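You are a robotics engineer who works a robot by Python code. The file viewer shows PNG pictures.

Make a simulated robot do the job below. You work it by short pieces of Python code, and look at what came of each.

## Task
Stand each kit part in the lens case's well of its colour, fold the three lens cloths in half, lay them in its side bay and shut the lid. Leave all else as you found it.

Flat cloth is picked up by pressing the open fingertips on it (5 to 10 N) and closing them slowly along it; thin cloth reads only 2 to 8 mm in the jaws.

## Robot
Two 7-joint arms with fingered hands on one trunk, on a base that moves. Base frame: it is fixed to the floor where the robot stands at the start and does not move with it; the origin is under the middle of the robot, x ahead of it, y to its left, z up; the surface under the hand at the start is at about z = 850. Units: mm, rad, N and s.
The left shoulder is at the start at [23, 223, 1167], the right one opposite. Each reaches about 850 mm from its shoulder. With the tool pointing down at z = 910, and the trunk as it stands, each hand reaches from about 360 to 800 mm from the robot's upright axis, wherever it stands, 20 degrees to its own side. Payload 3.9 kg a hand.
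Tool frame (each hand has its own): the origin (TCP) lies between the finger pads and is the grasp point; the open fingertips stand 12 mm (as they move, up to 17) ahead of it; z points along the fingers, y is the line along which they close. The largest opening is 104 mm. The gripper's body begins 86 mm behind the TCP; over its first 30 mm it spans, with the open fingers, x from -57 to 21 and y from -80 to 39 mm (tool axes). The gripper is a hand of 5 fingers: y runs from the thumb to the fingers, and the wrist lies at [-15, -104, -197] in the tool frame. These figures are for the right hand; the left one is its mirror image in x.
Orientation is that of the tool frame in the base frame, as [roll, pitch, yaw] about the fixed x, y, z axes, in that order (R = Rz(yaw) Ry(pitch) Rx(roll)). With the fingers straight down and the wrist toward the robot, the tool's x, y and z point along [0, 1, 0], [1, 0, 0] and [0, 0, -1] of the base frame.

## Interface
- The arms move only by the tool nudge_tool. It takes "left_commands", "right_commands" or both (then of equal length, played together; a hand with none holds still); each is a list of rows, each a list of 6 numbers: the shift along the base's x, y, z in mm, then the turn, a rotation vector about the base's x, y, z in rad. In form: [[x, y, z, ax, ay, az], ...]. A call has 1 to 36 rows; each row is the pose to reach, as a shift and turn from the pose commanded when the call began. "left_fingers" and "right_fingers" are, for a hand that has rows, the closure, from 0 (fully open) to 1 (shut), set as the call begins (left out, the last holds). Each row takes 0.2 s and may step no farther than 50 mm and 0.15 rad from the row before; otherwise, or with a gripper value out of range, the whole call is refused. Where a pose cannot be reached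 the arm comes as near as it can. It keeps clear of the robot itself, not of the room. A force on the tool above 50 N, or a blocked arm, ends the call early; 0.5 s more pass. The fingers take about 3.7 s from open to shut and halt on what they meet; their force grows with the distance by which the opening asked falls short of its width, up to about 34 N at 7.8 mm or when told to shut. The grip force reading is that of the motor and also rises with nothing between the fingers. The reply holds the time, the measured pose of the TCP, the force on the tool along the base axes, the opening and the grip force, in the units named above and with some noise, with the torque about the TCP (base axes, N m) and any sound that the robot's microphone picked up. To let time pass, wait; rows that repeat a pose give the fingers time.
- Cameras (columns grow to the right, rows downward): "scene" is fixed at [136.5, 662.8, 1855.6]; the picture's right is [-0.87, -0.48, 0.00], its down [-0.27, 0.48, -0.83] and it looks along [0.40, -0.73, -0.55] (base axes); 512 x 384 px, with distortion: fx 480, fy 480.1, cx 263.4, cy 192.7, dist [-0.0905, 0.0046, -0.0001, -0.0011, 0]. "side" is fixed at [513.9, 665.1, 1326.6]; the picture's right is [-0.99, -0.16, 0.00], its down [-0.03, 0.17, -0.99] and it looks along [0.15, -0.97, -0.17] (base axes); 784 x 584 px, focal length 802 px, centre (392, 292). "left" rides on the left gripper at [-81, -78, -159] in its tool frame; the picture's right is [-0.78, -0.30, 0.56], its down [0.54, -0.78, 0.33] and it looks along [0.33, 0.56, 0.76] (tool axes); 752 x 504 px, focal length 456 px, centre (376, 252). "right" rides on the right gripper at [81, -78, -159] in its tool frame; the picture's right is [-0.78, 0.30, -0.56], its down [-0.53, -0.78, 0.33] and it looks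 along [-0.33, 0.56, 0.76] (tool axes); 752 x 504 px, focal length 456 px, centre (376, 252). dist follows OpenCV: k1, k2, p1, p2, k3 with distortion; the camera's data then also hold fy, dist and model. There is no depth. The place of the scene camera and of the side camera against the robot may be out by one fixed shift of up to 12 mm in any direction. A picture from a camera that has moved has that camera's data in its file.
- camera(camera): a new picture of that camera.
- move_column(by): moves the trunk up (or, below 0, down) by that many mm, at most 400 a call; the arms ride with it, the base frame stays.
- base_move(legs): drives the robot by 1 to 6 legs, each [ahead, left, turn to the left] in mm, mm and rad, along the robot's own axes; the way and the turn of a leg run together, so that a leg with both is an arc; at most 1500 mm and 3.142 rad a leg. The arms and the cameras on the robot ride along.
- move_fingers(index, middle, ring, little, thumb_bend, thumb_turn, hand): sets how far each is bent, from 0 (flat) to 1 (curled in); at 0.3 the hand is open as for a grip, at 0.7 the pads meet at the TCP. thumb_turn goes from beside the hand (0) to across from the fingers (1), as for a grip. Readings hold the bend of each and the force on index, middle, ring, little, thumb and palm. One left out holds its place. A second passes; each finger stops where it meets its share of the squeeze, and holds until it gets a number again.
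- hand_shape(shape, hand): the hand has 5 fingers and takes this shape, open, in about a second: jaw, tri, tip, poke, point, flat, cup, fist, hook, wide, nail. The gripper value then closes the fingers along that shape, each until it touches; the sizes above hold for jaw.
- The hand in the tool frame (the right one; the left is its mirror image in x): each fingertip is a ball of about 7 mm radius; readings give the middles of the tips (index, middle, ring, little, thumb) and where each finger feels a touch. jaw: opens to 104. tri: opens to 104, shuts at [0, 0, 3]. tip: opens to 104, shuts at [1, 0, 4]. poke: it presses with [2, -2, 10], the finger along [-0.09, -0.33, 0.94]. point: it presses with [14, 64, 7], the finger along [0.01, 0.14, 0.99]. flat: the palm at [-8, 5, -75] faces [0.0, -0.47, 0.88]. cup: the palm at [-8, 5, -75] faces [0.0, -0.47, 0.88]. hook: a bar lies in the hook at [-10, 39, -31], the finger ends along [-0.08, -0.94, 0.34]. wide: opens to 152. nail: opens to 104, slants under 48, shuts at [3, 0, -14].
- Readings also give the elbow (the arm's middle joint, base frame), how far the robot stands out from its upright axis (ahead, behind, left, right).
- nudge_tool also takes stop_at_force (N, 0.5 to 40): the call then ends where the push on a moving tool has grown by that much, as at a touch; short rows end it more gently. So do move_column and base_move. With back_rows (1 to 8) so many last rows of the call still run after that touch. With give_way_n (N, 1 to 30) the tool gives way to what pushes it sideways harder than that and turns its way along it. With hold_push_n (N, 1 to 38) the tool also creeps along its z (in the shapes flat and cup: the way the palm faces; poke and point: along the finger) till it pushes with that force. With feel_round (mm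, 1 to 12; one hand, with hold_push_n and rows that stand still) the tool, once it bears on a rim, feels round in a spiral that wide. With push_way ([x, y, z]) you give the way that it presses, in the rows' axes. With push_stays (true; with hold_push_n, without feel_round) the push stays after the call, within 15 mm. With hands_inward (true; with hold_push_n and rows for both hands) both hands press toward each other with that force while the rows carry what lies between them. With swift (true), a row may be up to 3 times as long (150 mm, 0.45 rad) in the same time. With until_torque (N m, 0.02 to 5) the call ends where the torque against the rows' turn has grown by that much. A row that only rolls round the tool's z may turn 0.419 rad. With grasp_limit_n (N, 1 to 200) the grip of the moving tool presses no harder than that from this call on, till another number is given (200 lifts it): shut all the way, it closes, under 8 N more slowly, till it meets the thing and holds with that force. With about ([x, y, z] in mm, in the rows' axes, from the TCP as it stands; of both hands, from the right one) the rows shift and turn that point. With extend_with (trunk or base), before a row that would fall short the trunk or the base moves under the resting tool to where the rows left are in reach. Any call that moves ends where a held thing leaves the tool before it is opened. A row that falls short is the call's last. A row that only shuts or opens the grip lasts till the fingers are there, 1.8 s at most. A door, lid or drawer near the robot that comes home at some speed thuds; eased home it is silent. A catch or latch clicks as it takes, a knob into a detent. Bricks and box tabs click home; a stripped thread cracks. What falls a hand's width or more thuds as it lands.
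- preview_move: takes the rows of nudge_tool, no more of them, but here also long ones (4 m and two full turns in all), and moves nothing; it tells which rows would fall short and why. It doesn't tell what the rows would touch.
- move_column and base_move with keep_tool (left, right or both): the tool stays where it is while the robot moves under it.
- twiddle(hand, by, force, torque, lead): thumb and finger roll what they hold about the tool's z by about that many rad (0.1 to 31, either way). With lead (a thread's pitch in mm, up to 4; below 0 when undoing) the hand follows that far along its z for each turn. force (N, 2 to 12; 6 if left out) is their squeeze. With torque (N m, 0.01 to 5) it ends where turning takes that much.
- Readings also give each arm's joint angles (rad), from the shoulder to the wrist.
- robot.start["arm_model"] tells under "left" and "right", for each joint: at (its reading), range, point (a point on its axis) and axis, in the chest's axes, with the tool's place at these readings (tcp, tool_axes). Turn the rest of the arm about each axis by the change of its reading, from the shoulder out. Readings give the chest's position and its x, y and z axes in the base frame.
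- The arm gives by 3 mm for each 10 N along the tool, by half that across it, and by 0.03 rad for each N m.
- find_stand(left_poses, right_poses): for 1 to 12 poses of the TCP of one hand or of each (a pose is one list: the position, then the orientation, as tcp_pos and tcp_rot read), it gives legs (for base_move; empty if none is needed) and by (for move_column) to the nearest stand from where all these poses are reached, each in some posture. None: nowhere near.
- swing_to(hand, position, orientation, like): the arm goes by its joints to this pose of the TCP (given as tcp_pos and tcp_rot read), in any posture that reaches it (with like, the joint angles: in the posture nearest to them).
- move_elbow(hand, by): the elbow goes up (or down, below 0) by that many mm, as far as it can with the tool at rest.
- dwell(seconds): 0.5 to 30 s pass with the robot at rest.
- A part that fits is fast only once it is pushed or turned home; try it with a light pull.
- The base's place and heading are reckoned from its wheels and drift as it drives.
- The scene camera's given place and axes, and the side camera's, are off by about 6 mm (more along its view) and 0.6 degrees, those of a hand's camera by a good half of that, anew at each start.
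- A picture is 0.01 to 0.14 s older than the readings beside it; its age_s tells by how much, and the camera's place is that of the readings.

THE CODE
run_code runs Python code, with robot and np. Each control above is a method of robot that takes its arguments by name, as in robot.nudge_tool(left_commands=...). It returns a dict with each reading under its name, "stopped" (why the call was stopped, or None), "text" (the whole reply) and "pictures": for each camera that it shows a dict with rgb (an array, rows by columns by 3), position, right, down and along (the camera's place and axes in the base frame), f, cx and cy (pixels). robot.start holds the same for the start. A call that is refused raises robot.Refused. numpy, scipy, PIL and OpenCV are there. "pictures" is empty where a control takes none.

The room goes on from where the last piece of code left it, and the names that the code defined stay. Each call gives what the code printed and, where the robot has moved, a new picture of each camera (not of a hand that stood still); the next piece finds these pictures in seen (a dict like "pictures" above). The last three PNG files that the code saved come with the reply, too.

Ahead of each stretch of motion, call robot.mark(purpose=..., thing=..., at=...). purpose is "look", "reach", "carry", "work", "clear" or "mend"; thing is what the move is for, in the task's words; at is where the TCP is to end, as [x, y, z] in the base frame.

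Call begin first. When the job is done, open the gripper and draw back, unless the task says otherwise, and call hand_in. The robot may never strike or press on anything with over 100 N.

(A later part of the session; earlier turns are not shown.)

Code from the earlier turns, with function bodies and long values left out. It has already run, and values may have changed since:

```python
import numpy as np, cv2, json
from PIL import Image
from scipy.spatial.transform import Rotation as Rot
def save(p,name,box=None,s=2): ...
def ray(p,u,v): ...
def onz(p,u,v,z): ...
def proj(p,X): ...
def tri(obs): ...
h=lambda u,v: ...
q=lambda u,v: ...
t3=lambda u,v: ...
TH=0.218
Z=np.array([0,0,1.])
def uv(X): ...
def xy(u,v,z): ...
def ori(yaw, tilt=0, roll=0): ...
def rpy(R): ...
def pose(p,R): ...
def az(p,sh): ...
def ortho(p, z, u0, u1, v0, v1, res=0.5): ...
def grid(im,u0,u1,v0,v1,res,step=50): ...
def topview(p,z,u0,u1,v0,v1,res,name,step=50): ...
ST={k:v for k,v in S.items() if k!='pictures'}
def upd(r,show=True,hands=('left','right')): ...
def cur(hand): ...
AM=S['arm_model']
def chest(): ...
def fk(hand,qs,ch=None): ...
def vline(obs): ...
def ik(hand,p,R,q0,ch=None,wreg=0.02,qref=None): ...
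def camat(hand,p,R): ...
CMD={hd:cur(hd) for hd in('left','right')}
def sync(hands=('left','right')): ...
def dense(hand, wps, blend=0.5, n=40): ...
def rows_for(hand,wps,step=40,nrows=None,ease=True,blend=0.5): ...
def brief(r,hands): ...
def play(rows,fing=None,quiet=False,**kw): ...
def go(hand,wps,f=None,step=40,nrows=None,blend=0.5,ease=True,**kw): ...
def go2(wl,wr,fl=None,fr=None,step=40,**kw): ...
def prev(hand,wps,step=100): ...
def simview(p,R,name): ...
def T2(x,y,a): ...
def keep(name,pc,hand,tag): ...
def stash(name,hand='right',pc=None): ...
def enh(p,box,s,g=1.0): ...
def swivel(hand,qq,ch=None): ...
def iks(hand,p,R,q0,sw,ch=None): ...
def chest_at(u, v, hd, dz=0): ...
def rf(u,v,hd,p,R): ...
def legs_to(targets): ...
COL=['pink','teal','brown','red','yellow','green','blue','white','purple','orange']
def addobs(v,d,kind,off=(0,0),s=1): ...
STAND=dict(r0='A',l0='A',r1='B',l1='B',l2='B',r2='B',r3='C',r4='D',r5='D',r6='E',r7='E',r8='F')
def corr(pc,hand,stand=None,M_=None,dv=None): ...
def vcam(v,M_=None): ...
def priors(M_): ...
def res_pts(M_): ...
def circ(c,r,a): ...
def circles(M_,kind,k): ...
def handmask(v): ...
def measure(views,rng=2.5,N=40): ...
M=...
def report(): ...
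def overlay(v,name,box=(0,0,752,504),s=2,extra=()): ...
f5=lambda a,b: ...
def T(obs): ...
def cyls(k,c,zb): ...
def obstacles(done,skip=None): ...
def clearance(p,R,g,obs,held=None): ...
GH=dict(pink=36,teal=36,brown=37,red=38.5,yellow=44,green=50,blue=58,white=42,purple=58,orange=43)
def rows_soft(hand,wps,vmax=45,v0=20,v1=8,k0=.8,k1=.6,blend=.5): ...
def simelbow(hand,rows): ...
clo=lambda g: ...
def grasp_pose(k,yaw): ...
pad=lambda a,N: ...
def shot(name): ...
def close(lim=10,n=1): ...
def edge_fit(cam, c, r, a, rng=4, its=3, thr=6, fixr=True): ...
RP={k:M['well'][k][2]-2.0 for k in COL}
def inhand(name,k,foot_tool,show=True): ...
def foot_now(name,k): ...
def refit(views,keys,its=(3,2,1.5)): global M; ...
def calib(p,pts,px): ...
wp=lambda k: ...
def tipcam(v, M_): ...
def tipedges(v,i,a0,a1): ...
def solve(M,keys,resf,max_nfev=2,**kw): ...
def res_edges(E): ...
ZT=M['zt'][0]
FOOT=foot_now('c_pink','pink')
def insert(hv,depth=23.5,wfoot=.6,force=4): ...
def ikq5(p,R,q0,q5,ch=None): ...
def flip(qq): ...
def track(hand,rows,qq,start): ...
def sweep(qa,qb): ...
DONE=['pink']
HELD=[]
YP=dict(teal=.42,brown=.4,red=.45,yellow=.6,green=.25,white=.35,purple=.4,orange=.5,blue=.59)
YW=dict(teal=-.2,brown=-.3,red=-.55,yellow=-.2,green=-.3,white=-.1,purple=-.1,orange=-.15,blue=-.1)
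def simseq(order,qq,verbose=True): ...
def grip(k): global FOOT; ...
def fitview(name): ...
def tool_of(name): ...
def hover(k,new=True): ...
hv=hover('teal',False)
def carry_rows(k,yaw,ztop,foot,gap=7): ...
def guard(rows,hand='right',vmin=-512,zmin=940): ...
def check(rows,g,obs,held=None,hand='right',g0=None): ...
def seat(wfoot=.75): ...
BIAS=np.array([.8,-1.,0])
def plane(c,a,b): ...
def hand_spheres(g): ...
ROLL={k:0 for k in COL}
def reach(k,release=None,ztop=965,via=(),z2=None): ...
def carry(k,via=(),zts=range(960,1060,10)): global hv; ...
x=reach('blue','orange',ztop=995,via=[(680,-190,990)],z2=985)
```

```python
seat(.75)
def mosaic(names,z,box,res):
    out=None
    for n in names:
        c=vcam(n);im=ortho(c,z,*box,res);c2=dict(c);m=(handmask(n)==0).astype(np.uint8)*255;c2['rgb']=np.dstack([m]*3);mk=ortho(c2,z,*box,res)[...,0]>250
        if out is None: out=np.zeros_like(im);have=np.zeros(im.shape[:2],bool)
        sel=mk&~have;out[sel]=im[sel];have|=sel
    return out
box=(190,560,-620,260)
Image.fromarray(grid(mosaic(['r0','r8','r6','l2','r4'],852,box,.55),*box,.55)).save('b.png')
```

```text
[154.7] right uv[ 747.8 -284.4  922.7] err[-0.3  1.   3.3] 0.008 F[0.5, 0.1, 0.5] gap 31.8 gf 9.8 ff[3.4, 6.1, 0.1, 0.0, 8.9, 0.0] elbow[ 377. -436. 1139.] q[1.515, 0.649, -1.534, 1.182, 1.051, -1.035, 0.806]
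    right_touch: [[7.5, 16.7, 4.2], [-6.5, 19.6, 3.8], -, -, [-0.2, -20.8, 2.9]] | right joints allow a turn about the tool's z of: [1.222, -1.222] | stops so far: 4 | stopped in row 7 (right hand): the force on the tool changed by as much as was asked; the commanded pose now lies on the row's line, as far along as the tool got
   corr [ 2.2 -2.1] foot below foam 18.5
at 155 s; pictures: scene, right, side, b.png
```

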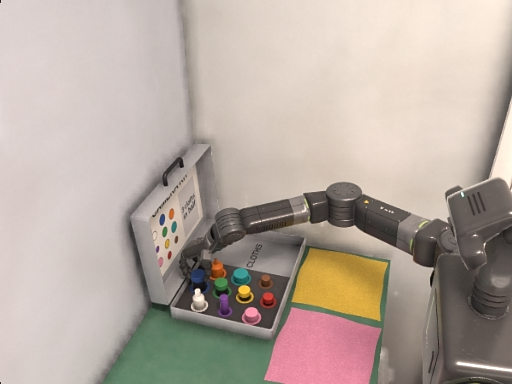

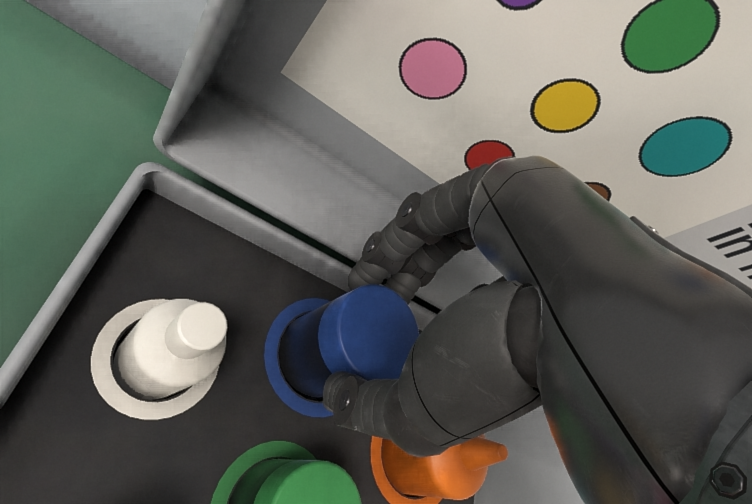

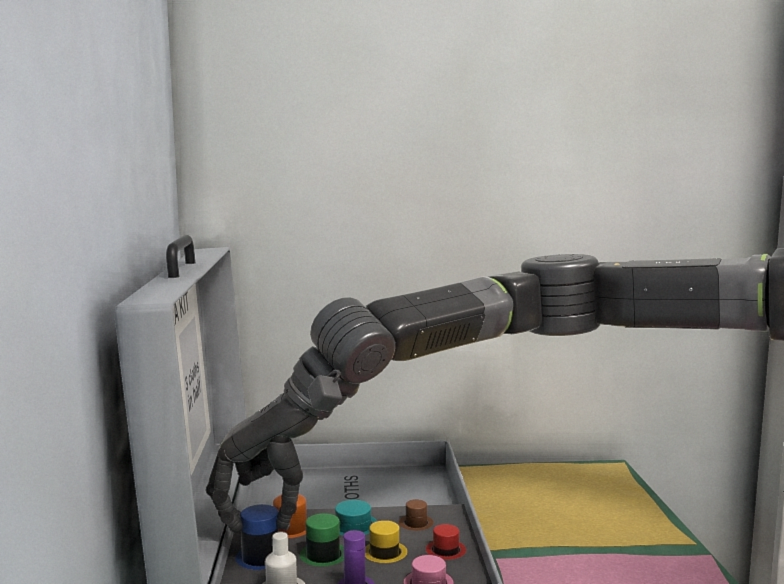

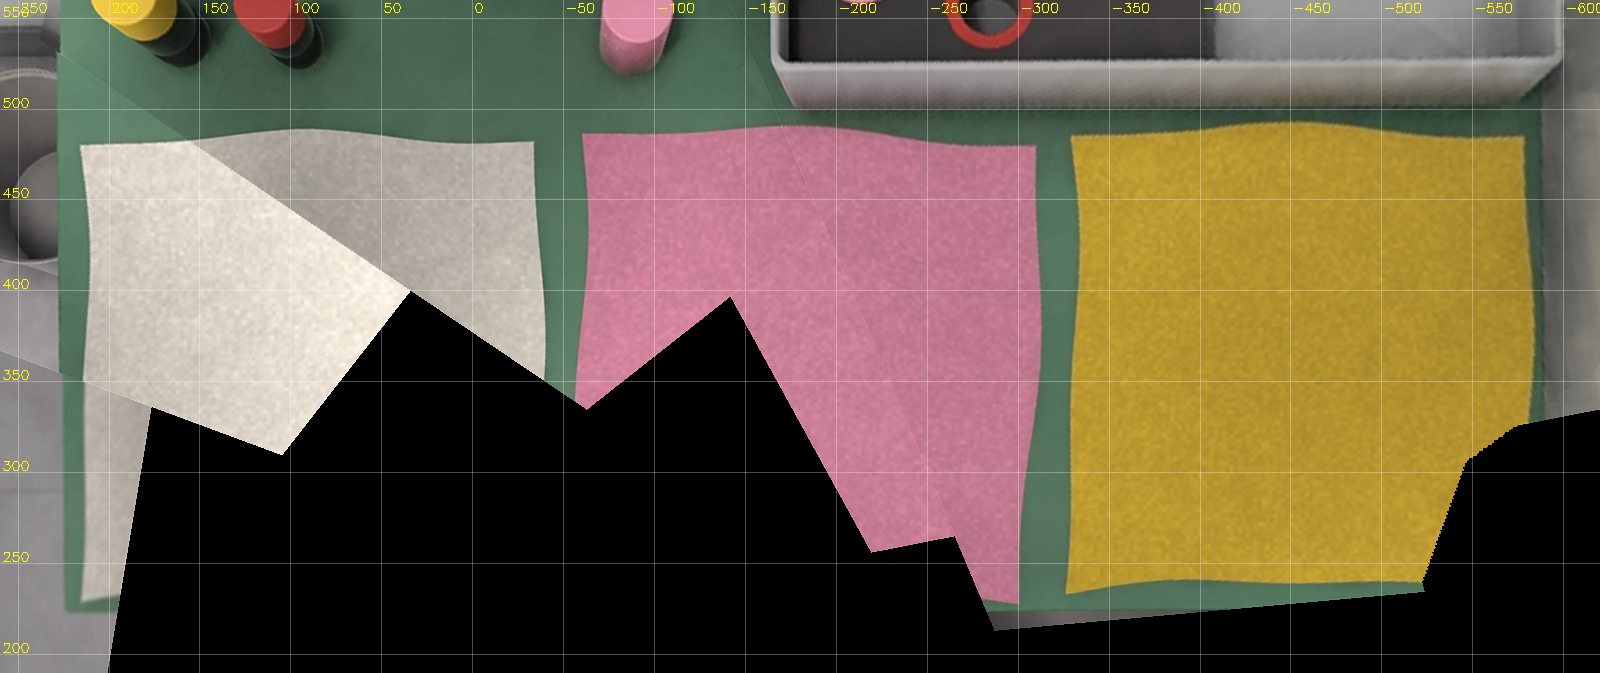

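```python
cp,cR=chest();chU=(cp+[0,0,105],cR)
def swivel(hand,qq,ch=None):
    _,_,pts=fk(hand,qq,ch);s,e,w=pts[1],pts[3],pts[5];n=(w-s)/np.linalg.norm(w-s)
    dn=-Z+n*(n@Z);dn/=np.linalg.norm(dn);out=np.cross(n,dn)*(-1 if hand=='right' else 1)
    d=e-s;return np.arctan2(d@out,d@dn)
print(swivel('right',ST['right_joint angles']),swivel('left',ST['left_joint angles']))
def study(hand,p,R,sws,q0,ch):
    for sw in sws:
        qq,e1,e2=iks(hand,p,R,q0,sw,ch);_,_,pts=fk(hand,qq,ch)
        print('   ',hand,uv(p).round(),'sw',round(swivel(hand,qq,ch),2),qq.round(2),'el',uv(pts[3]).round(),'wr',uv(pts[5]).round(),'err',round(e1,1))
qr=[.3,.4,-.3,2,.3,-1.3,.6];ql=[1.,.9,-1.,2,-2.3,1.3,-2.]
for name,vl,vr in(('white',193,-13),('pink',-79,-285)):
    print(name)
    for u_,z_ in((357,862),(380,1000)):
        study('right',xy(u_,vr,z_),ori(TH+.2),(.4,.8),qr,chU);study('left',xy(u_,vl,z_),ori(TH-.2),(.8,1.3),ql,chU)
print('yellow');study('left',xy(360,-351,862),ori(TH-.3),(.8,1.3),ql,chU)
print('bay')
for p,R in((xy(525,-480,1110),ori(TH-.1,.4)),(xy(640,-480,980),ori(TH-.1,.2)),(xy(750,-480,875),ori(TH-.1,0))): study('right',p,R,(.3,.6),qr,chU)
print('repinch')
for p,y in((xy(400,-195,862),1.57),(xy(400,80,862),1.57),(xy(550,80,862),1.57),(xy(650,60,862),1.1)): study('right',p,ori(TH+y),(.4,.8),qr,chU)
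```

```text
1.5503122025429257 1.7015100401304497
white
    right [357. -13. 862.] sw 0.4 [ 0.27  0.25 -1.16  2.13 -0.24 -1.64  0.99] el [ 182. -324.  960.] wr [ 258.  -49. 1059.] err 0.0
    right [357. -13. 862.] sw 0.8 [ 0.61  0.34 -1.47  2.13 -0.03 -1.69  1.35] el [ 273. -347. 1006.] wr [ 258.  -48. 1059.] err 0.0
    left [357. 193. 862.] sw 0.8 [-0.33  0.63 -0.18  2.35 -2.85  1.16 -2.8 ] el [  -7.  369. 1015.] wr [ 258.  228. 1059.] err 0.0
    left [357. 193. 862.] sw 1.01 [-0.27  0.81 -0.31  2.35 -2.86  1.11 -2.6 ] el [  18.  413. 1046.] wr [ 258.  230. 1060.] err 0.8
    right [ 380.  -13. 1000.] sw 0.08 [ 0.26 -0.13 -0.84  2.31 -0.36 -2.01  0.46] el [ 178. -204.  958.] wr [ 281.  -49. 1197.] err 0.4
    right [ 380.  -13. 1000.] sw 0.09 [ 0.26 -0.12 -0.85  2.31 -0.35 -2.01  0.47] el [ 179. -207.  958.] wr [ 281.  -49. 1196.] err 0.8
    left [ 380.  193. 1000.] sw 0.8 [ 0.11  0.75 -0.14  2.51 -2.49  1.64 -2.66] el [ 108.  404. 1030.] wr [ 296.  233. 1195.] err 12.2
    left [ 380.  193. 1000.] sw 1.3 [ 0.4   1.18 -0.58  2.51 -2.42  1.32 -2.28] el [ 131.  483. 1148.] wr [ 296.  233. 1195.] err 12.2
pink
    right [ 357. -285.  862.] sw 0.4 [-0.45  0.18  0.17  2.38  0.35 -1.26 -0.14] el [ -35. -333.  979.] wr [ 258. -320. 1059.] err 0.0
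    right [ 357. -285.  862.] sw 0.8 [-0.48  0.54  0.    2.38  0.32 -1.13  0.25] el [ -19. -437. 1019.] wr [ 258. -320. 1059.] err 0.0
    left [357. -79. 862.] sw 1.34 [ 1.1   0.2  -1.92  2.07 -2.86  1.6  -1.35] el [ 358.  239. 1104.] wr [ 258.  -44. 1060.] err 0.3
    left [357. -79. 862.] sw 1.34 [ 1.1   0.19 -1.92  2.07 -2.86  1.6  -1.35] el [ 358.  239. 1105.] wr [ 258.  -44. 1059.] err 0.0
    right [ 380. -285. 1000.] sw 0.4 [ 0.01  0.38  0.21  2.51  0.57 -1.85  0.1 ] el [ 113. -387.  968.] wr [ 308. -332. 1193.] err 22.0
    right [ 380. -285. 1000.] sw 0.8 [-0.05  0.74  0.08  2.51  0.71 -1.61  0.42] el [ 104. -485. 1030.] wr [ 308. -332. 1193.] err 22.0
    left [ 380.  -79. 1000.] sw 0.84 [ 0.86  0.14 -1.28  2.24 -2.86  2.01 -1.91] el [ 321.  218. 1050.] wr [ 281.  -44. 1197.] err 0.0
    left [ 380.  -79. 1000.] sw 1.3 [ 1.26  0.2  -1.58  2.24 -2.55  1.82 -1.5 ] el [ 383.  239. 1157.] wr [ 281.  -44. 1197.] err 0.0
yellow
    left [ 360. -351.  862.] sw 1.04 [ 0.91 -0.4  -1.72  1.31 -2.86  1.39 -1.66] el [ 308.   45. 1077.] wr [ 275. -256. 1059.] err 33.7
    left [ 360. -351.  862.] sw 1.04 [ 0.91 -0.4  -1.72  1.31 -2.86  1.39 -1.66] el [ 308.   45. 1077.] wr [ 275. -256. 1059.] err 33.7
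bay
    right [ 525. -480. 1110.] sw 0.3 [ 0.26  0.53  0.59  2.16  0.65 -1.53 -0.04] el [ 180. -436. 1004.] wr [ 351. -478. 1251.] err 0.0
    right [ 525. -480. 1110.] sw 0.6 [ 0.09  0.75  0.53  2.16  0.75 -1.36  0.17] el [ 135. -492. 1039.] wr [ 351. -478. 1251.] err 0.0
    right [ 640. -480.  980.] sw 0.3 [ 0.46  0.47  0.28  1.59  0.45 -1.27 -0.13] el [ 238. -410. 1013.] wr [ 498. -481. 1152.] err 0.0
    right [ 640. -480.  980.] sw 0.6 [ 0.41  0.67  0.09  1.59  0.58 -1.16  0.08] el [ 217. -463. 1039.] wr [ 498. -481. 1153.] err 0.0
    right [ 750. -480.  875.] sw 0.3 [ 1.01  0.43 -0.05  0.47  0.45 -0.85 -0.28] el [ 361. -387. 1118.] wr [ 645. -485. 1072.] err 0.0
    right [ 750. -480.  875.] sw 0.6 [ 1.03  0.49 -0.35  0.47  0.69 -0.81 -0.2 ] el [ 358. -401. 1125.] wr [ 645. -485. 1072.] err 0.0
repinch
    right [ 400. -195.  862.] sw 0.4 [ 0.09  0.33 -0.08  1.97  0.99 -1.73 -1.13] el [ 136. -366.  962.] wr [ 415. -299. 1059.] err 0.0
    right [ 400. -195.  862.] sw 0.8 [ 0.17  0.64 -0.36  1.97  1.19 -1.43 -0.98] el [ 157. -451. 1008.] wr [ 415. -299. 1059.] err 0.0
    right [400.  80. 862.] sw 0.4 [ 0.47  0.06 -0.86  1.69  0.73 -1.36 -0.57] el [ 244. -261.  977.] wr [ 415.  -24. 1059.] err 0.0
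    right [400.  80. 862.] sw 0.8 [ 0.71  0.21 -1.17  1.69  0.91 -1.14 -0.35] el [ 307. -305. 1021.] wr [ 415.  -24. 1059.] err 0.0
    right [550.  80. 862.] sw 0.4 [ 0.78 -0.1  -0.68  1.05  0.88 -1.29 -0.93] el [ 325. -209. 1040.] wr [ 565.  -24. 1059.] err 0.0
    right [550.  80. 862.] sw 0.8 [ 0.92  0.03 -1.02  1.05  1.18 -1.11 -0.82] el [ 357. -244. 1069.] wr [ 565.  -24. 1059.] err 0.0
    right [650.  60. 862.] sw 0.4 [ 0.93 -0.15 -0.61  0.74  0.75 -1.03 -0.65] el [ 355. -193. 1079.] wr [ 616.  -40. 1059.] err 0.0
    right [650.  60. 862.] sw 0.8 [ 1.03 -0.05 -0.97  0.74  1.05 -0.91 -0.54] el [ 374. -218. 1099.] wr [ 616.  -40. 1059.] err 0.0
at 155 s; pictures: none, as the robot has not moved
```

```python
def brief_study(hand,p,R,sws,q0,ch):
    out=[]
    for sw in sws:
        qq,e1,e2=iks(hand,p,R,q0,sw,ch);_,_,pts=fk(hand,qq,ch);lo,hi=np.array(AM[hand]['range']).T;mg=np.minimum(qq-lo,hi-qq);j=mg.argmin()
        out.append(f"sw{swivel(hand,qq,ch):.1f} el{uv(pts[3]).round()} j{j+1}:{mg[j]:.2f} q2={qq[1]:.1f} e{e1:.0f}")
    print('  ',hand[0],uv(p).round(),' | '.join(out))
for dz in(0,60):
    ch=chest_at(-70,40,0,dz);print('dz',dz)
    for name,poses in(('white',((357,193,-13,862),(450,130,-76,1000),(630,88,-118,865))),('pink',((357,-79,-285,862),(370,100,-106,1000),(480,118,-88,865))),('yellow',((360,-157,-363,862),(360,-157,-363,1000),(470,-157,-363,865)))):
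        print(name)
        for u_,vl,vr,z_ in poses:
            brief_study('right',xy(u_,vr,z_),ori(TH+.2),(.55,.9),[.6,.4,-.5,2,.3,-1.3,.6],ch);brief_study('left',xy(u_,vl,z_),ori(TH-.2),(1.2,1.6),[1.3,.7,-1.4,2,-2.2,1.3,-2.],ch)
```

```text
dz 0
white
   r [357. -13. 862.] sw0.6 el[ 116. -260.  894.] j6:0.29 q2=0.3 e0 | sw0.9 el[ 161. -315.  951.] j6:0.38 q2=0.5 e0
   l [357. 193. 862.] sw1.2 el[ 125.  497. 1013.] j5:0.30 q2=0.8 e0 | sw1.6 el[ 162.  511. 1113.] j4:0.33 q2=0.9 e0
   r [ 450.  -76. 1000.] sw0.6 el[ 208. -265.  978.] j6:0.14 q2=0.3 e0 | sw0.9 el[ 214. -328. 1034.] j6:0.31 q2=0.5 e0
   l [ 450.  130. 1000.] sw1.2 el[ 230.  425. 1097.] j6:0.47 q2=0.6 e0 | sw1.6 el[ 227.  442. 1191.] j4:0.66 q2=0.6 e0
   r [ 630. -118.  865.] sw0.6 el[ 240. -227. 1017.] j2:0.57 q2=0.2 e0 | sw0.9 el[ 246. -257. 1043.] j2:0.68 q2=0.3 e0
   l [630.  88. 865.] sw1.2 el[ 269.  275. 1080.] j7:0.34 q2=0.1 e0 | sw1.6 el[ 276.  279. 1115.] j7:0.43 q2=0.1 e0
pink
   r [ 357. -285.  862.] sw0.6 el[   6. -356.  894.] j4:0.43 q2=0.6 e0 | sw0.9 el[  -5. -426.  952.] j4:0.43 q2=0.8 e0
   l [357. -79. 862.] sw1.2 el[ 251.  258. 1031.] j5:0.23 q2=0.0 e0 | sw1.6 el[ 276.  254. 1115.] j2:0.43 q2=0.0 e0
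   r [ 370. -106. 1000.] sw0.6 el[ 175. -306.  961.] j6:0.00 q2=0.4 e0 | sw0.9 el[ 178. -367. 1017.] j6:0.18 q2=0.6 e0
   l [ 370.  100. 1000.] sw1.2 el[ 233.  416. 1089.] j6:0.29 q2=0.5 e0 | sw1.6 el[ 231.  436. 1192.] j4:0.40 q2=0.6 e0
   r [480. -88. 865.] sw0.6 el[ 155. -272.  925.] j6:0.51 q2=0.3 e0 | sw0.9 el[ 175. -328.  975.] j6:0.64 q2=0.5 e0
   l [480. 118. 865.] sw1.2 el[ 216.  406. 1034.] j5:0.38 q2=0.5 e0 | sw1.6 el[ 239.  416. 1117.] j5:0.54 q2=0.5 e0
yellow
   r [ 360. -363.  862.] sw0.6 el[   1. -374.  905.] j6:0.48 q2=0.6 e0 | sw0.9 el[ -23. -435.  960.] j4:0.58 q2=0.9 e0
   l [ 360. -157.  862.] sw1.2 el[ 244.  181. 1043.] j2:0.21 q2=-0.2 e0 | sw1.6 el[ 264.  176. 1115.] j2:0.19 q2=-0.2 e0
   r [ 360. -363. 1000.] sw0.6 el[  62. -420.  969.] j6:0.19 q2=0.8 e0 | sw0.9 el[  20. -471. 1028.] j6:0.46 q2=1.1 e0
   l [ 360. -157. 1000.] sw1.2 el[ 262.  169. 1112.] j2:0.17 q2=-0.2 e0 | sw1.6 el[ 269.  181. 1189.] j2:0.21 q2=-0.2 e0
   r [ 470. -363.  865.] sw0.6 el[  93. -375.  942.] j6:0.60 q2=0.6 e0 | sw0.9 el[  78. -426.  988.] j6:0.79 q2=0.9 e0
   l [ 470. -157.  865.] sw1.2 el[ 245.  154. 1067.] j2:0.12 q2=-0.3 e0 | sw1.6 el[ 257.  154. 1116.] j2:0.12 q2=-0.3 e0
dz 60
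white
   r [357. -13. 862.] sw0.6 el[  86. -268.  940.] j6:0.48 q2=0.3 e0 | sw0.9 el[ 137. -318.  993.] j4:0.51 q2=0.5 e0
   l [357. 193. 862.] sw1.2 el[ 108.  492. 1049.] j5:0.16 q2=0.8 e0 | sw1.6 el[ 159.  504. 1139.] j5:0.20 q2=0.9 e0
   r [ 450.  -76. 1000.] sw0.6 el[ 178. -270. 1006.] j6:0.27 q2=0.3 e0 | sw0.9 el[ 193. -331. 1061.] j6:0.42 q2=0.5 e0
   l [ 450.  130. 1000.] sw1.2 el[ 218.  428. 1125.] j5:0.49 q2=0.6 e0 | sw1.6 el[ 228.  442. 1218.] j4:0.66 q2=0.6 e0
   r [ 630. -118.  865.] sw0.6 el[ 234. -218. 1063.] j2:0.54 q2=0.1 e0 | sw0.9 el[ 242. -242. 1084.] j2:0.63 q2=0.2 e0
   l [630.  88. 865.] sw1.2 el[ 262.  251. 1119.] j7:0.28 q2=0.0 e0 | sw1.6 el[ 269.  254. 1143.] j7:0.37 q2=0.0 e0
pink
   r [ 357. -285.  862.] sw0.6 el[ -21. -340.  941.] j4:0.51 q2=0.5 e0 | sw0.9 el[ -24. -411.  993.] j4:0.51 q2=0.8 e0
   l [357. -79. 862.] sw1.2 el[ 238.  259. 1065.] j5:0.14 q2=0.0 e0 | sw1.6 el[ 269.  247. 1143.] j5:0.36 q2=0.0 e0
   r [ 370. -106. 1000.] sw0.6 el[ 132. -302.  980.] j6:0.14 q2=0.4 e0 | sw0.9 el[ 147. -371. 1042.] j6:0.31 q2=0.7 e0
   l [ 370.  100. 1000.] sw1.2 el[ 217.  422. 1115.] j6:0.39 q2=0.6 e0 | sw1.6 el[ 232.  435. 1218.] j4:0.40 q2=0.6 e0
   r [480. -88. 865.] sw0.6 el[ 133. -270.  968.] j6:0.67 q2=0.3 e0 | sw0.9 el[ 158. -323. 1014.] j6:0.77 q2=0.5 e0
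   l [480. 118. 865.] sw1.2 el[ 205.  400. 1068.] j5:0.29 q2=0.5 e0 | sw1.6 el[ 236.  407. 1145.] j5:0.43 q2=0.5 e0
yellow
   r [ 360. -363.  862.] sw0.6 el[ -19. -355.  950.] j6:0.63 q2=0.5 e0 | sw0.9 el[ -36. -418. 1000.] j4:0.67 q2=0.8 e0
   l [ 360. -157.  862.] sw1.2 el[ 232.  180. 1077.] j5:0.17 q2=-0.2 e0 | sw1.6 el[ 255.  170. 1143.] j2:0.17 q2=-0.2 e0
   r [ 360. -363. 1000.] sw0.6 el[  34. -400.  996.] j6:0.31 q2=0.7 e0 | sw0.9 el[  -0. -457. 1054.] j4:0.53 q2=1.0 e0
   l [ 360. -157. 1000.] sw1.2 el[ 256.  176. 1140.] j2:0.19 q2=-0.2 e0 | sw1.6 el[ 270.  181. 1217.] j2:0.21 q2=-0.2 e0
   r [ 470. -363.  865.] sw0.6 el[  80. -362.  984.] j6:0.74 q2=0.6 e0 | sw0.9 el[  70. -413. 1026.] j6:0.92 q2=0.8 e0
   l [ 470. -157.  865.] sw1.2 el[ 232.  145. 1103.] j2:0.09 q2=-0.3 e0 | sw1.6 el[ 245.  142. 1144.] j2:0.08 q2=-0.3 e0
at 155 s; pictures: none, as the robot has not moved
```

```python
p0,R0_=CMD['right'];pt,Rt=xy(500,-80,960),ori(TH+.24)
rw=np.vstack([np.zeros((1,6)),rows_soft('right',[(p0+[0,0,85],R0_),(xy(600,-170,1000),ori(TH+.1)),(pt,Rt)],v0=6,k0=.9,v1=15)])
ob=obstacles(DONE+['blue']);print(check(rw,60,[o for o in ob if o[0]!='blue'],g0=32));guard(rw)
robot.mark(purpose='clear',thing='blue kit part',at=pt.round().tolist())
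r=play({'right':rw},{'right':clo(60)});DONE.append('blue');HELD.clear();shot('o_blue')
robot.mark(purpose='reach',thing='white lens cloth',at=xy(357,-13,1010).round().tolist())
r=upd(robot.base_move(legs=legs_to([(-70,40,0)])),False);sync();brief(r,['left','right']);print(uv(r['robot x, y, heading']))
if not r['stopped']:
    r=upd(robot.move_column(by=50),False);sync();brief(r,['left','right']);print(r['chest position'],r['chest axes'])
```

```text
(9.4, 'lidlow')
   plan: rows 12 elbow v,z -464.0 1139.0 ikerr 0.0
[158.7] right uv[499.  -80.8 959.5] err[-0.8 -1.  -0.5] 0.008 F[0.1, 0.4, -0.1] gap 60.9 gf 0.0 ff[0.0, 0.0, 0.0, 0.0, 0.0, 0.0] elbow[ 384. -424. 1155.] q[1.578, 0.606, -1.559, 2.154, 0.906, -1.447, 1.393]
    right joints allow a turn about the tool's z of: [1.745, -4.014] | stops so far: 4
[160.8] left uv[ 445.1  409.6 1031.1] err[0. 0. 0.] 0.000 F[0.1, -0.6, -0.5] gap 103.8 gf 0.0 ff[0.0, 0.1, 0.0, 0.1, 0.1, 0.1] elbow[  68.  560. 1231.] q[2.246, 1.227, -2.143, 1.803, -1.709, 0.99, -2.562]
[160.8] right uv[366.2 -21.7 959.6] err[0. 0. 0.] 0.000 F[-0.1, 0.0, -0.2] gap 60.9 gf 0.0 ff[0.0, 0.0, 0.1, 0.0, 0.0, 0.0] elbow[ 237. -360. 1155.] q[1.578, 0.606, -1.559, 2.152, 0.906, -1.447, 1.393]
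    stops so far: 4
[-66.416  36.324   0.213]
[162.0] left uv[ 445.4  410.5 1080.1] err[0. 0. 0.] 0.000 F[-0.2, -0.2, -0.6] gap 103.8 gf 0.2 ff[0.1, 0.0, 0.0, 0.1, 0.0, 0.0] elbow[  76.  561. 1215.] q[1.525, 1.239, -1.302, 1.768, -1.859, 1.215, -2.628]
[162.0] right uv[ 365.9  -21.4 1008.7] err[0. 0. 0.] 0.000 F[-0.1, 0.3, -0.2] gap 60.9 gf 0.2 ff[0.0, 0.0, 0.0, 0.0, 0.0, 0.0] elbow[ 215. -334. 1094.] q[1.124, 0.513, -1.094, 2.121, 0.714, -1.716, 1.1]
    stops so far: 4
[-95.7, 16.1, 1217.2] [[0.9769, 0.2129, -0.0157], [-0.213, 0.9771, -0.0014], [0.015, 0.0047, 0.9999]]
at 162 s; pictures: scene, right, left, side
```

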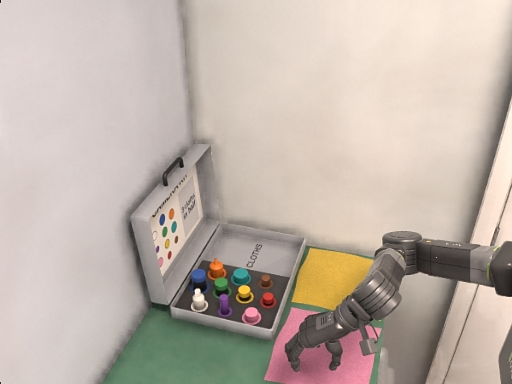

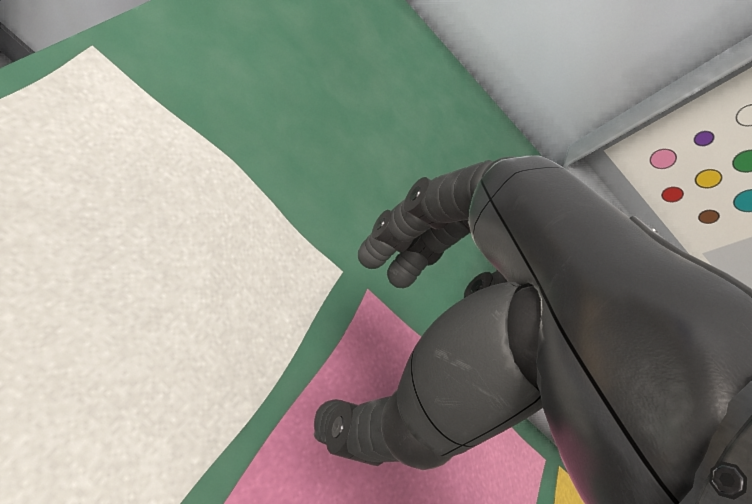

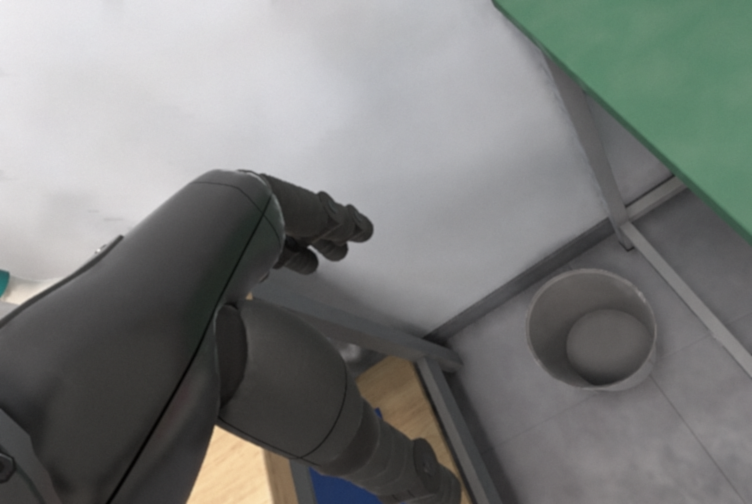

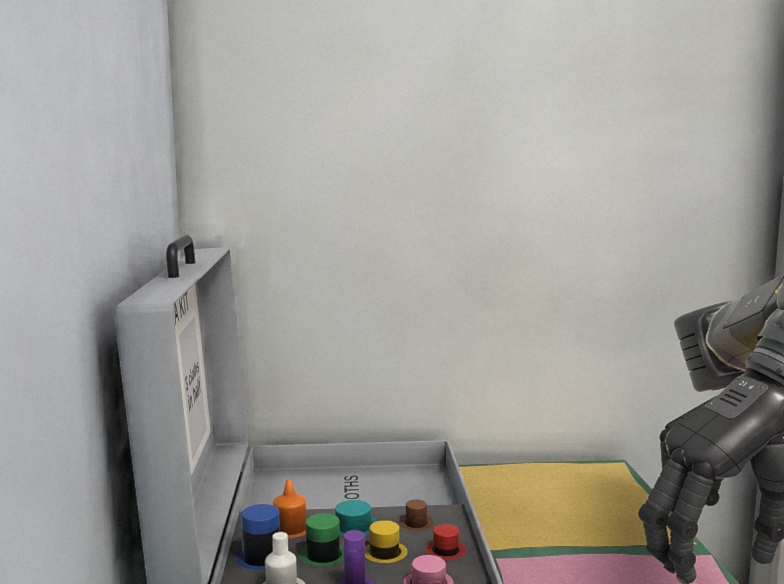

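```python
M['stand']['G']=np.zeros(3);REF='G'
def look(name,hand='right'):
    stash(name,hand);STAND[name]=REF;return vcam(name)
c=look('w0')
for n,a,ref in(('white far left',(93,46),onz(vcam('r6'),159,284,852)),('white far right',(343,271.5),onz(vcam('r8'),176.3,307,852)),('pink far left',(367,289),onz(vcam('r8'),203,329.5,852)),('pink far right',(546,459),onz(vcam('r0'),*h(299,451),852))):
    print(n,uv(onz(c,*a,852)).round(1),uv(ref).round(1))
ZC=852.5
def two(ul,vl,ur,vr,z,toe=.2,rot=0,tilt=0): return (xy(ul,vl,z),ori(TH-toe+rot,tilt)),(xy(ur,vr,z),ori(TH+toe+rot,tilt))
Lp,Rp=two(357,190,357,-14,875)
def rows2(wl,wr,**kw):
    a,b=rows_soft('left',wl,**kw),rows_soft('right',wr,**kw);N=max(len(a),len(b))
    def rs(x):
        x=np.vstack([np.zeros(6),x]);t=np.linspace(0,len(x)-1,N+1)[1:];return np.stack([np.interp(t,np.arange(len(x)),x[:,i]) for i in range(6)],1)
    return {'left':rs(a),'right':rs(b)}
def prev2(rw):
    for hd in rw: e,qq=simelbow(hd,rw[hd]);print(hd,len(e),'elbow end',e[-1],'min v,z',e[:,1].min(),e[:,2].min(),'max v',e[:,1].max(),'err',e[:,3].max(),qq)
    print(robot.preview_move(**{hd+'_commands':rw[hd].tolist() for hd in rw})['text'])
rw=rows2([(Lp[0]+[0,0,70],Lp[1]),Lp],[(Rp[0]+[0,0,70],Rp[1]),Rp]);prev2(rw)
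```

```text
white far left [483.1 211.3 852. ] [480.8 214.4 852. ]
white far right [485.  -36.7 852. ] [482.6 -33.5 852. ]
pink far left [488.4 -63.2 852. ] [486.4 -60.1 852. ]
pink far right [ 483.2 -313.2  852. ] [ 479.5 -309.5  852. ]
left 10 elbow end [ 147.  504. 1119.    0.] min v,z 504.0 1119.0 max v 563.0 err 0.0 [ 1.12  0.9  -1.54  2.13 -2.6   1.16 -1.92]
right 10 elbow end [ 175. -339. 1036.    0.] min v,z -339.0 1036.0 max v -334.0 err 0.0 [ 0.89  0.54 -1.28  2.03  0.41 -1.45  1.14]
every row is in reach
left fingertips at the last pose, as now bent (base frame): [[365.0, 257.0, 873.0], [366.0, 274.0, 872.0], [366.0, 291.0, 876.0], [363.0, 306.0, 895.0], [248.0, 261.0, 874.0]]
right fingertips at the last pose, as now bent (base frame): [[382.0, 86.0, 872.0], [389.0, 71.0, 872.0], [355.0, 37.0, 931.0], [359.0, 26.0, 937.0], [317.0, 48.0, 872.0]]
at 162 s; pictures: scene, side
```

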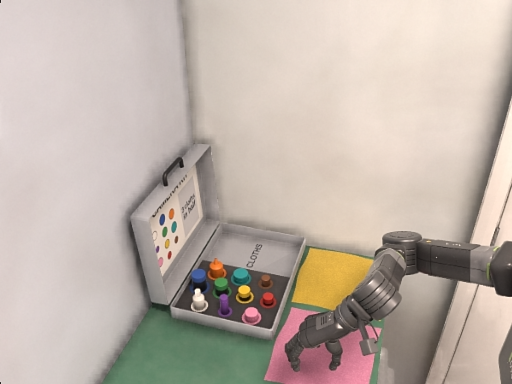

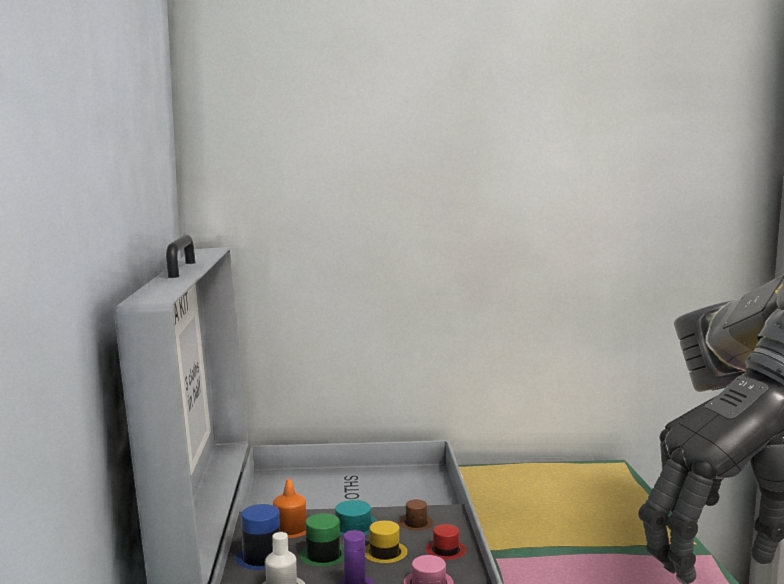

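```python
Lp,Rp=two(359.5,186,359.5,-16,868)
robot.mark(purpose='reach',thing='white lens cloth',at=Rp[0].round().tolist())
r=upd(robot.hand_shape(shape='tri',hand='left'),False)
rw=rows2([(Lp[0]+[0,0,70],Lp[1]),Lp],[(Rp[0]+[0,0,70],Rp[1]),Rp],v1=6)
r=play(rw,{'left':clo(60),'right':clo(60)},grasp_limit_n=200);print(r['left_fingertips'],r['right_fingertips'])
c=look('w1');c=look('w1l','left')
```

```text
[166.1] left uv[359.4 185.3 869.9] err[ 0.  -0.7  1.9] 0.005 F[-0.2, -0.3, -0.2] gap 59.1 gf 0.0 ff[0.0, 0.1, 0.0, 0.0, 0.0, 0.0] elbow[ 146.  499. 1114.] q[1.098, 0.89, -1.525, 2.112, -2.613, 1.155, -1.93]
[166.1] right uv[359.5 -16.7 868.8] err[ 0.1 -0.7  0.8] 0.005 F[0.1, 0.2, -0.2] gap 60.9 gf 0.0 ff[0.0, 0.1, 0.1, 0.0, 0.1, 0.0] elbow[ 172. -341. 1033.] q[0.88, 0.541, -1.281, 2.014, 0.4, -1.435, 1.136]
    left joints allow a turn about the tool's z of: [0.698, -5.411] | right joints allow a turn about the tool's z of: [1.745, -3.84] | stops so far: 4
[[-9.2, 37.5, 3.9], [8.5, 37.2, 3.8], [25.6, -6.6, -55.3], [36.1, -8.3, -61.7], [-0.1, -38.3, 2.6]] [[8.9, 36.8, 4.0], [-8.3, 37.5, 4.2], [-25.7, -6.8, -55.6], [-37.2, -7.9, -62.3], [0.0, -37.7, 3.2]]
at 166 s; pictures: scene, right, left, side
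```

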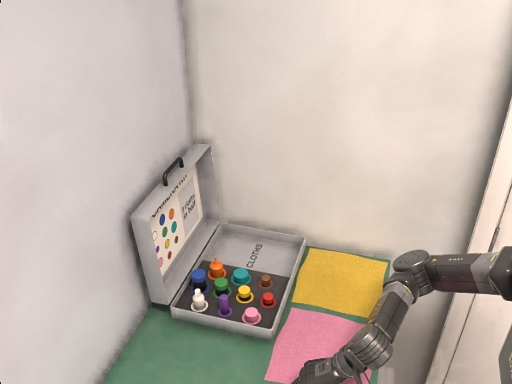

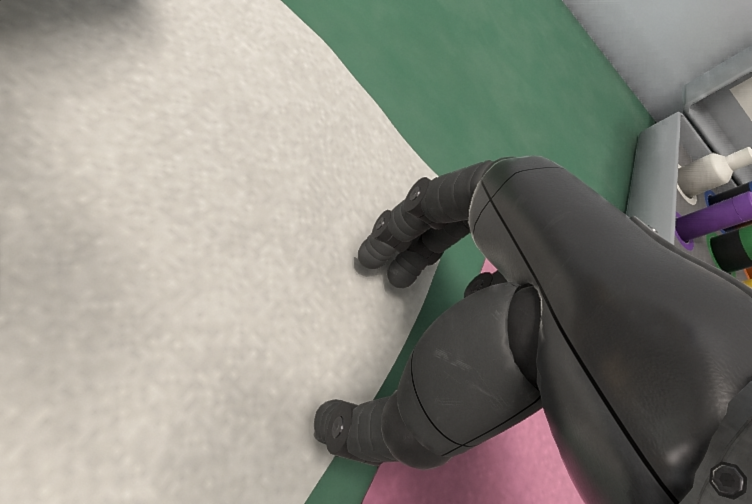

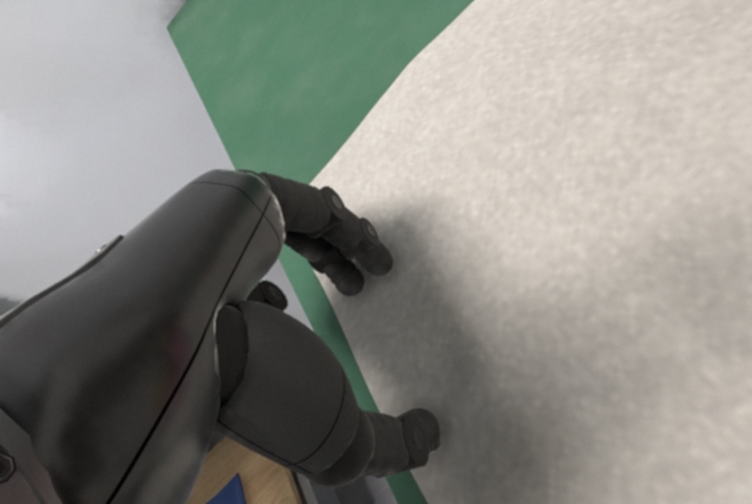

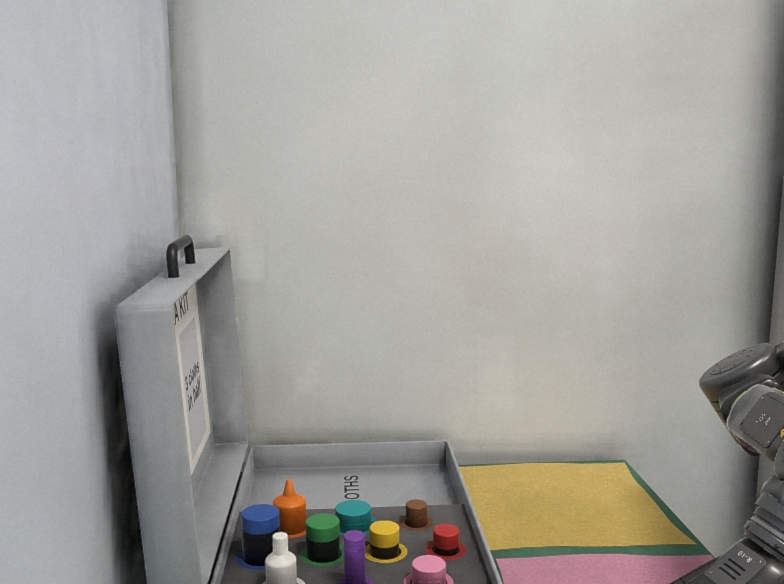

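```python
robot.mark(purpose='work',thing='white lens cloth',at=Rp[0].round().tolist())
z6=lambda n:np.zeros((n,6))
r=play({'left':z6(6),'right':z6(6)},hold_push_n=7)
print(r['left_fingertips'],r['right_fingertips'])
```

```text
[167.8] left uv[359.9 185.7 862.2] err[ 0.4 -0.2 -5.8] 0.006 F[-1.4, 1.2, 7.3] gap 59.7 gf 0.1 ff[0.0, 0.0, 0.1, 0.0, 0.1, 0.1] elbow[ 146.  498. 1110.] q[1.082, 0.885, -1.531, 2.094, -2.634, 1.14, -1.927]
[167.8] right uv[359.2 -16.3 861.7] err[-0.3 -0.3 -6.3] 0.007 F[0.3, -0.6, 5.5] gap 58.8 gf 0.1 ff[0.0, 0.1, 0.0, 0.0, 0.0, 0.0] elbow[ 170. -341. 1030.] q[0.866, 0.538, -1.286, 2.0, 0.379, -1.419, 1.136]
    left_mean force: [-0.47, 0.35, 4.37] | right_mean force: [0.36, -0.16, 3.87] | left joints allow a turn about the tool's z of: [0.698, -5.411] | right joints allow a turn about the tool's z of: [0.873, -3.84] | stops so far: 4
[[-9.2, 37.5, 3.9], [9.6, 36.3, 3.5], [25.6, -6.6, -55.3], [36.1, -8.3, -61.7], [-0.1, -38.3, 2.6]] [[8.9, 36.8, 4.0], [-8.7, 36.7, 3.4], [-25.7, -6.8, -55.6], [-37.2, -7.9, -62.3], [0.0, -37.8, 2.6]]
at 168 s; pictures: scene, right, left, side
```

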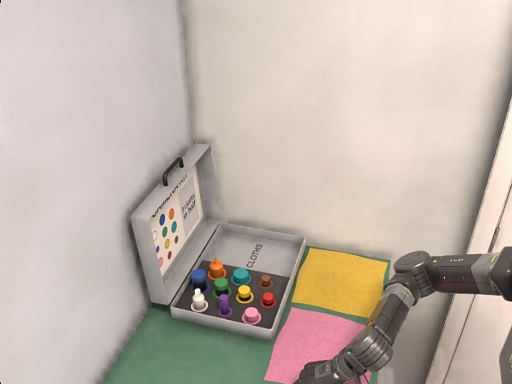

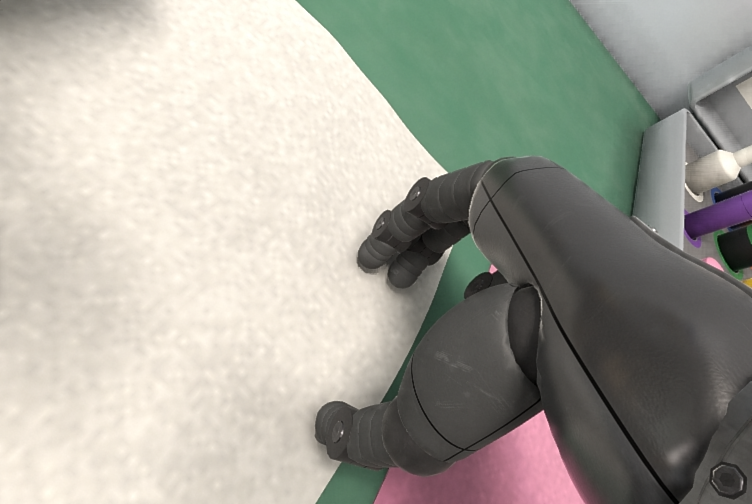

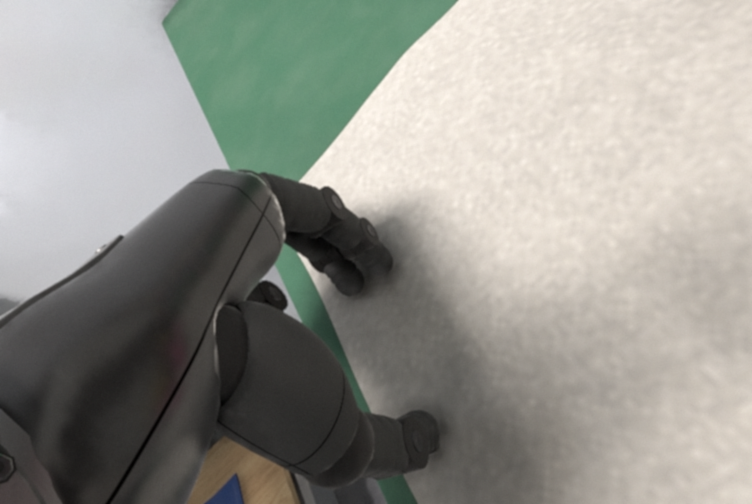

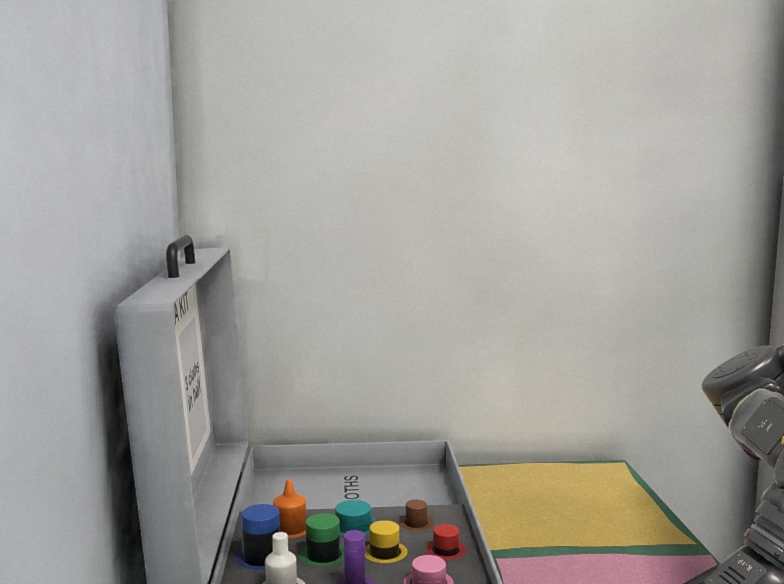

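```python
def tq():
    for hd in('left','right'): print(hd,'torque in tool',(cur(hd)[1].T@np.array(ST[hd+'_wrist_torque'])).round(2),'F',(cur(hd)[1].T@np.array(ST[hd+'_contact_force'])).round(1))
tq()
r=play({'left':z6(14),'right':z6(14)},{'left':1.,'right':1.},hold_push_n=7);tq()
print(r['left_fingertips'],r['right_fingertips'])
```

```text
left torque in tool [-0.06  0.06 -0.06] F [ 1.2 -1.4 -7.3]
right torque in tool [-0.06 -0.08  0.01] F [-0.7  0.1 -5.5]
[170.4] left uv[358.6 184.9 860.6] err[-1.1 -1.  -1.6] 0.005 F[-1.0, -0.9, 5.1] gap 8.1 gf 34.0 ff[0.0, 0.0, 0.0, 0.0, 0.0, 0.1] elbow[ 145.  497. 1110.] q[1.077, 0.885, -1.532, 2.096, -2.641, 1.134, -1.922]
[170.4] right uv[358.9 -15.1 861.8] err[-0.5  1.1  0.1] 0.004 F[0.6, 2.5, 4.8] gap 7.5 gf 34.3 ff[0.0, 0.0, 0.0, 0.1, 0.0, 0.0] elbow[ 169. -341. 1029.] q[0.864, 0.539, -1.286, 2.002, 0.38, -1.415, 1.136]
    left joints allow a turn about the tool's z of: [0.698, -5.411] | right joints allow a turn about the tool's z of: [1.92, -3.84] | stops so far: 4 | stopped in row 1 (left hand): the held thing left the tool; the commanded pose is now the measured one
left torque in tool [-0.08  0.07 -0.06] F [-0.9 -1.  -5.1]
right torque in tool [-0.02  0.    0.03] F [ 2.1  1.6 -4.8]
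[[-5.7, 6.2, 2.5], [9.5, -4.3, -3.5], [24.7, -6.7, -62.3], [35.8, -6.7, -67.2], [-2.4, 1.7, -4.3]] [[7.0, -2.9, 1.0], [-8.7, 7.1, -1.1], [-25.3, -7.0, -61.7], [-36.1, -7.9, -67.2], [-0.5, -2.3, -3.3]]
at 170 s; pictures: scene, right, left, side
```

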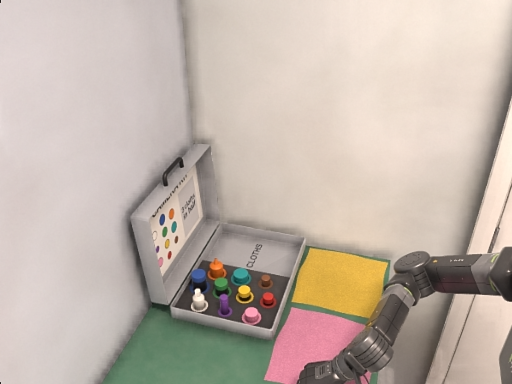

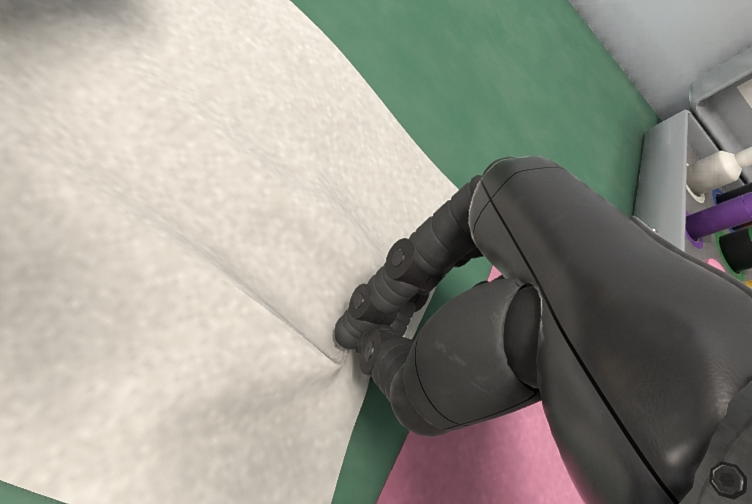

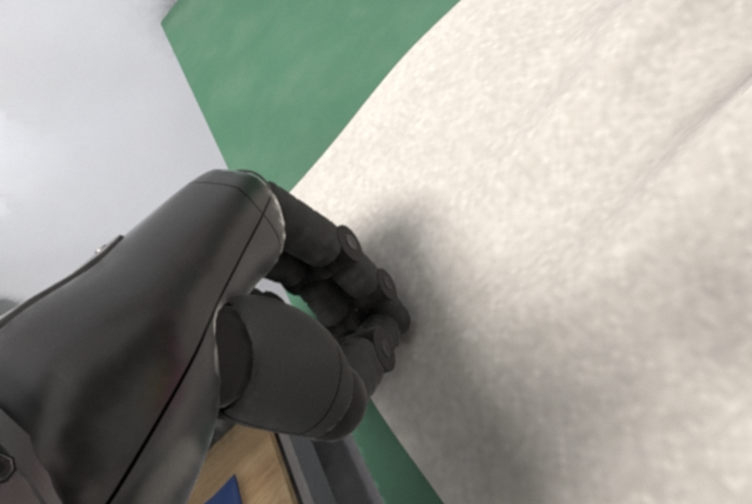

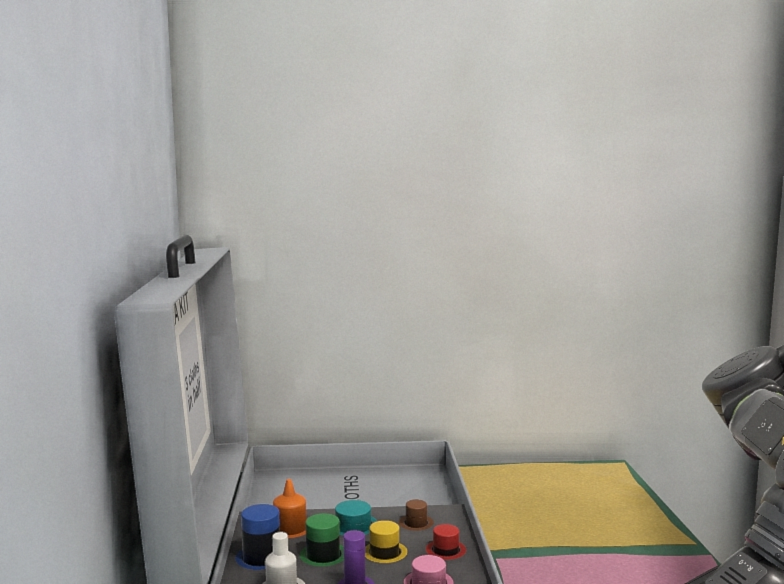

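```python
c=look('w2');save(c,'a.png',(250,230,480,440),4)
up=lambda zs:np.array([[0,0,z,0,0,0] for z in zs],float)
r=play({'left':up([5,12,21,30]),'right':up([5,12,21,30])})
print(r['left_fingertips'],r['right_fingertips'])
c=look('w3');c=look('w3l','left')
```

```text
[173.3] left uv[358.8 186.1 887.9] err[ 0.   1.2 -2.7] 0.006 F[-0.2, -0.3, -0.1] gap 0.0 gf 2.9 ff[0.0, 0.0, 0.0, 0.1, 0.0, 0.1] elbow[ 147.  502. 1122.] q[1.129, 0.902, -1.506, 2.143, -2.567, 1.185, -1.944]
[173.3] right uv[358.7 -16.5 888.3] err[ 0.1 -1.4 -3.5] 0.005 F[0.1, 0.2, -0.4] gap 2.7 gf 0.0 ff[0.0, 0.0, 0.1, 0.1, 0.0, 0.0] elbow[ 177. -340. 1038.] q[0.901, 0.538, -1.25, 2.046, 0.433, -1.484, 1.124]
    left joints allow a turn about the tool's z of: [0.698, -5.411] | right joints allow a turn about the tool's z of: [0.698, -4.014] | stops so far: 4
[[-9.5, 1.5, 4.9], [9.9, -7.9, -2.3], [24.9, -5.7, -61.3], [35.3, -7.9, -67.5], [-0.2, 2.5, -2.2]] [[9.1, -1.5, 3.1], [-11.0, 3.4, 3.3], [-25.4, -6.5, -62.1], [-36.9, -6.8, -68.3], [-1.2, -3.2, -2.3]]
at 173 s; pictures: scene, right, left, side, a.png
```

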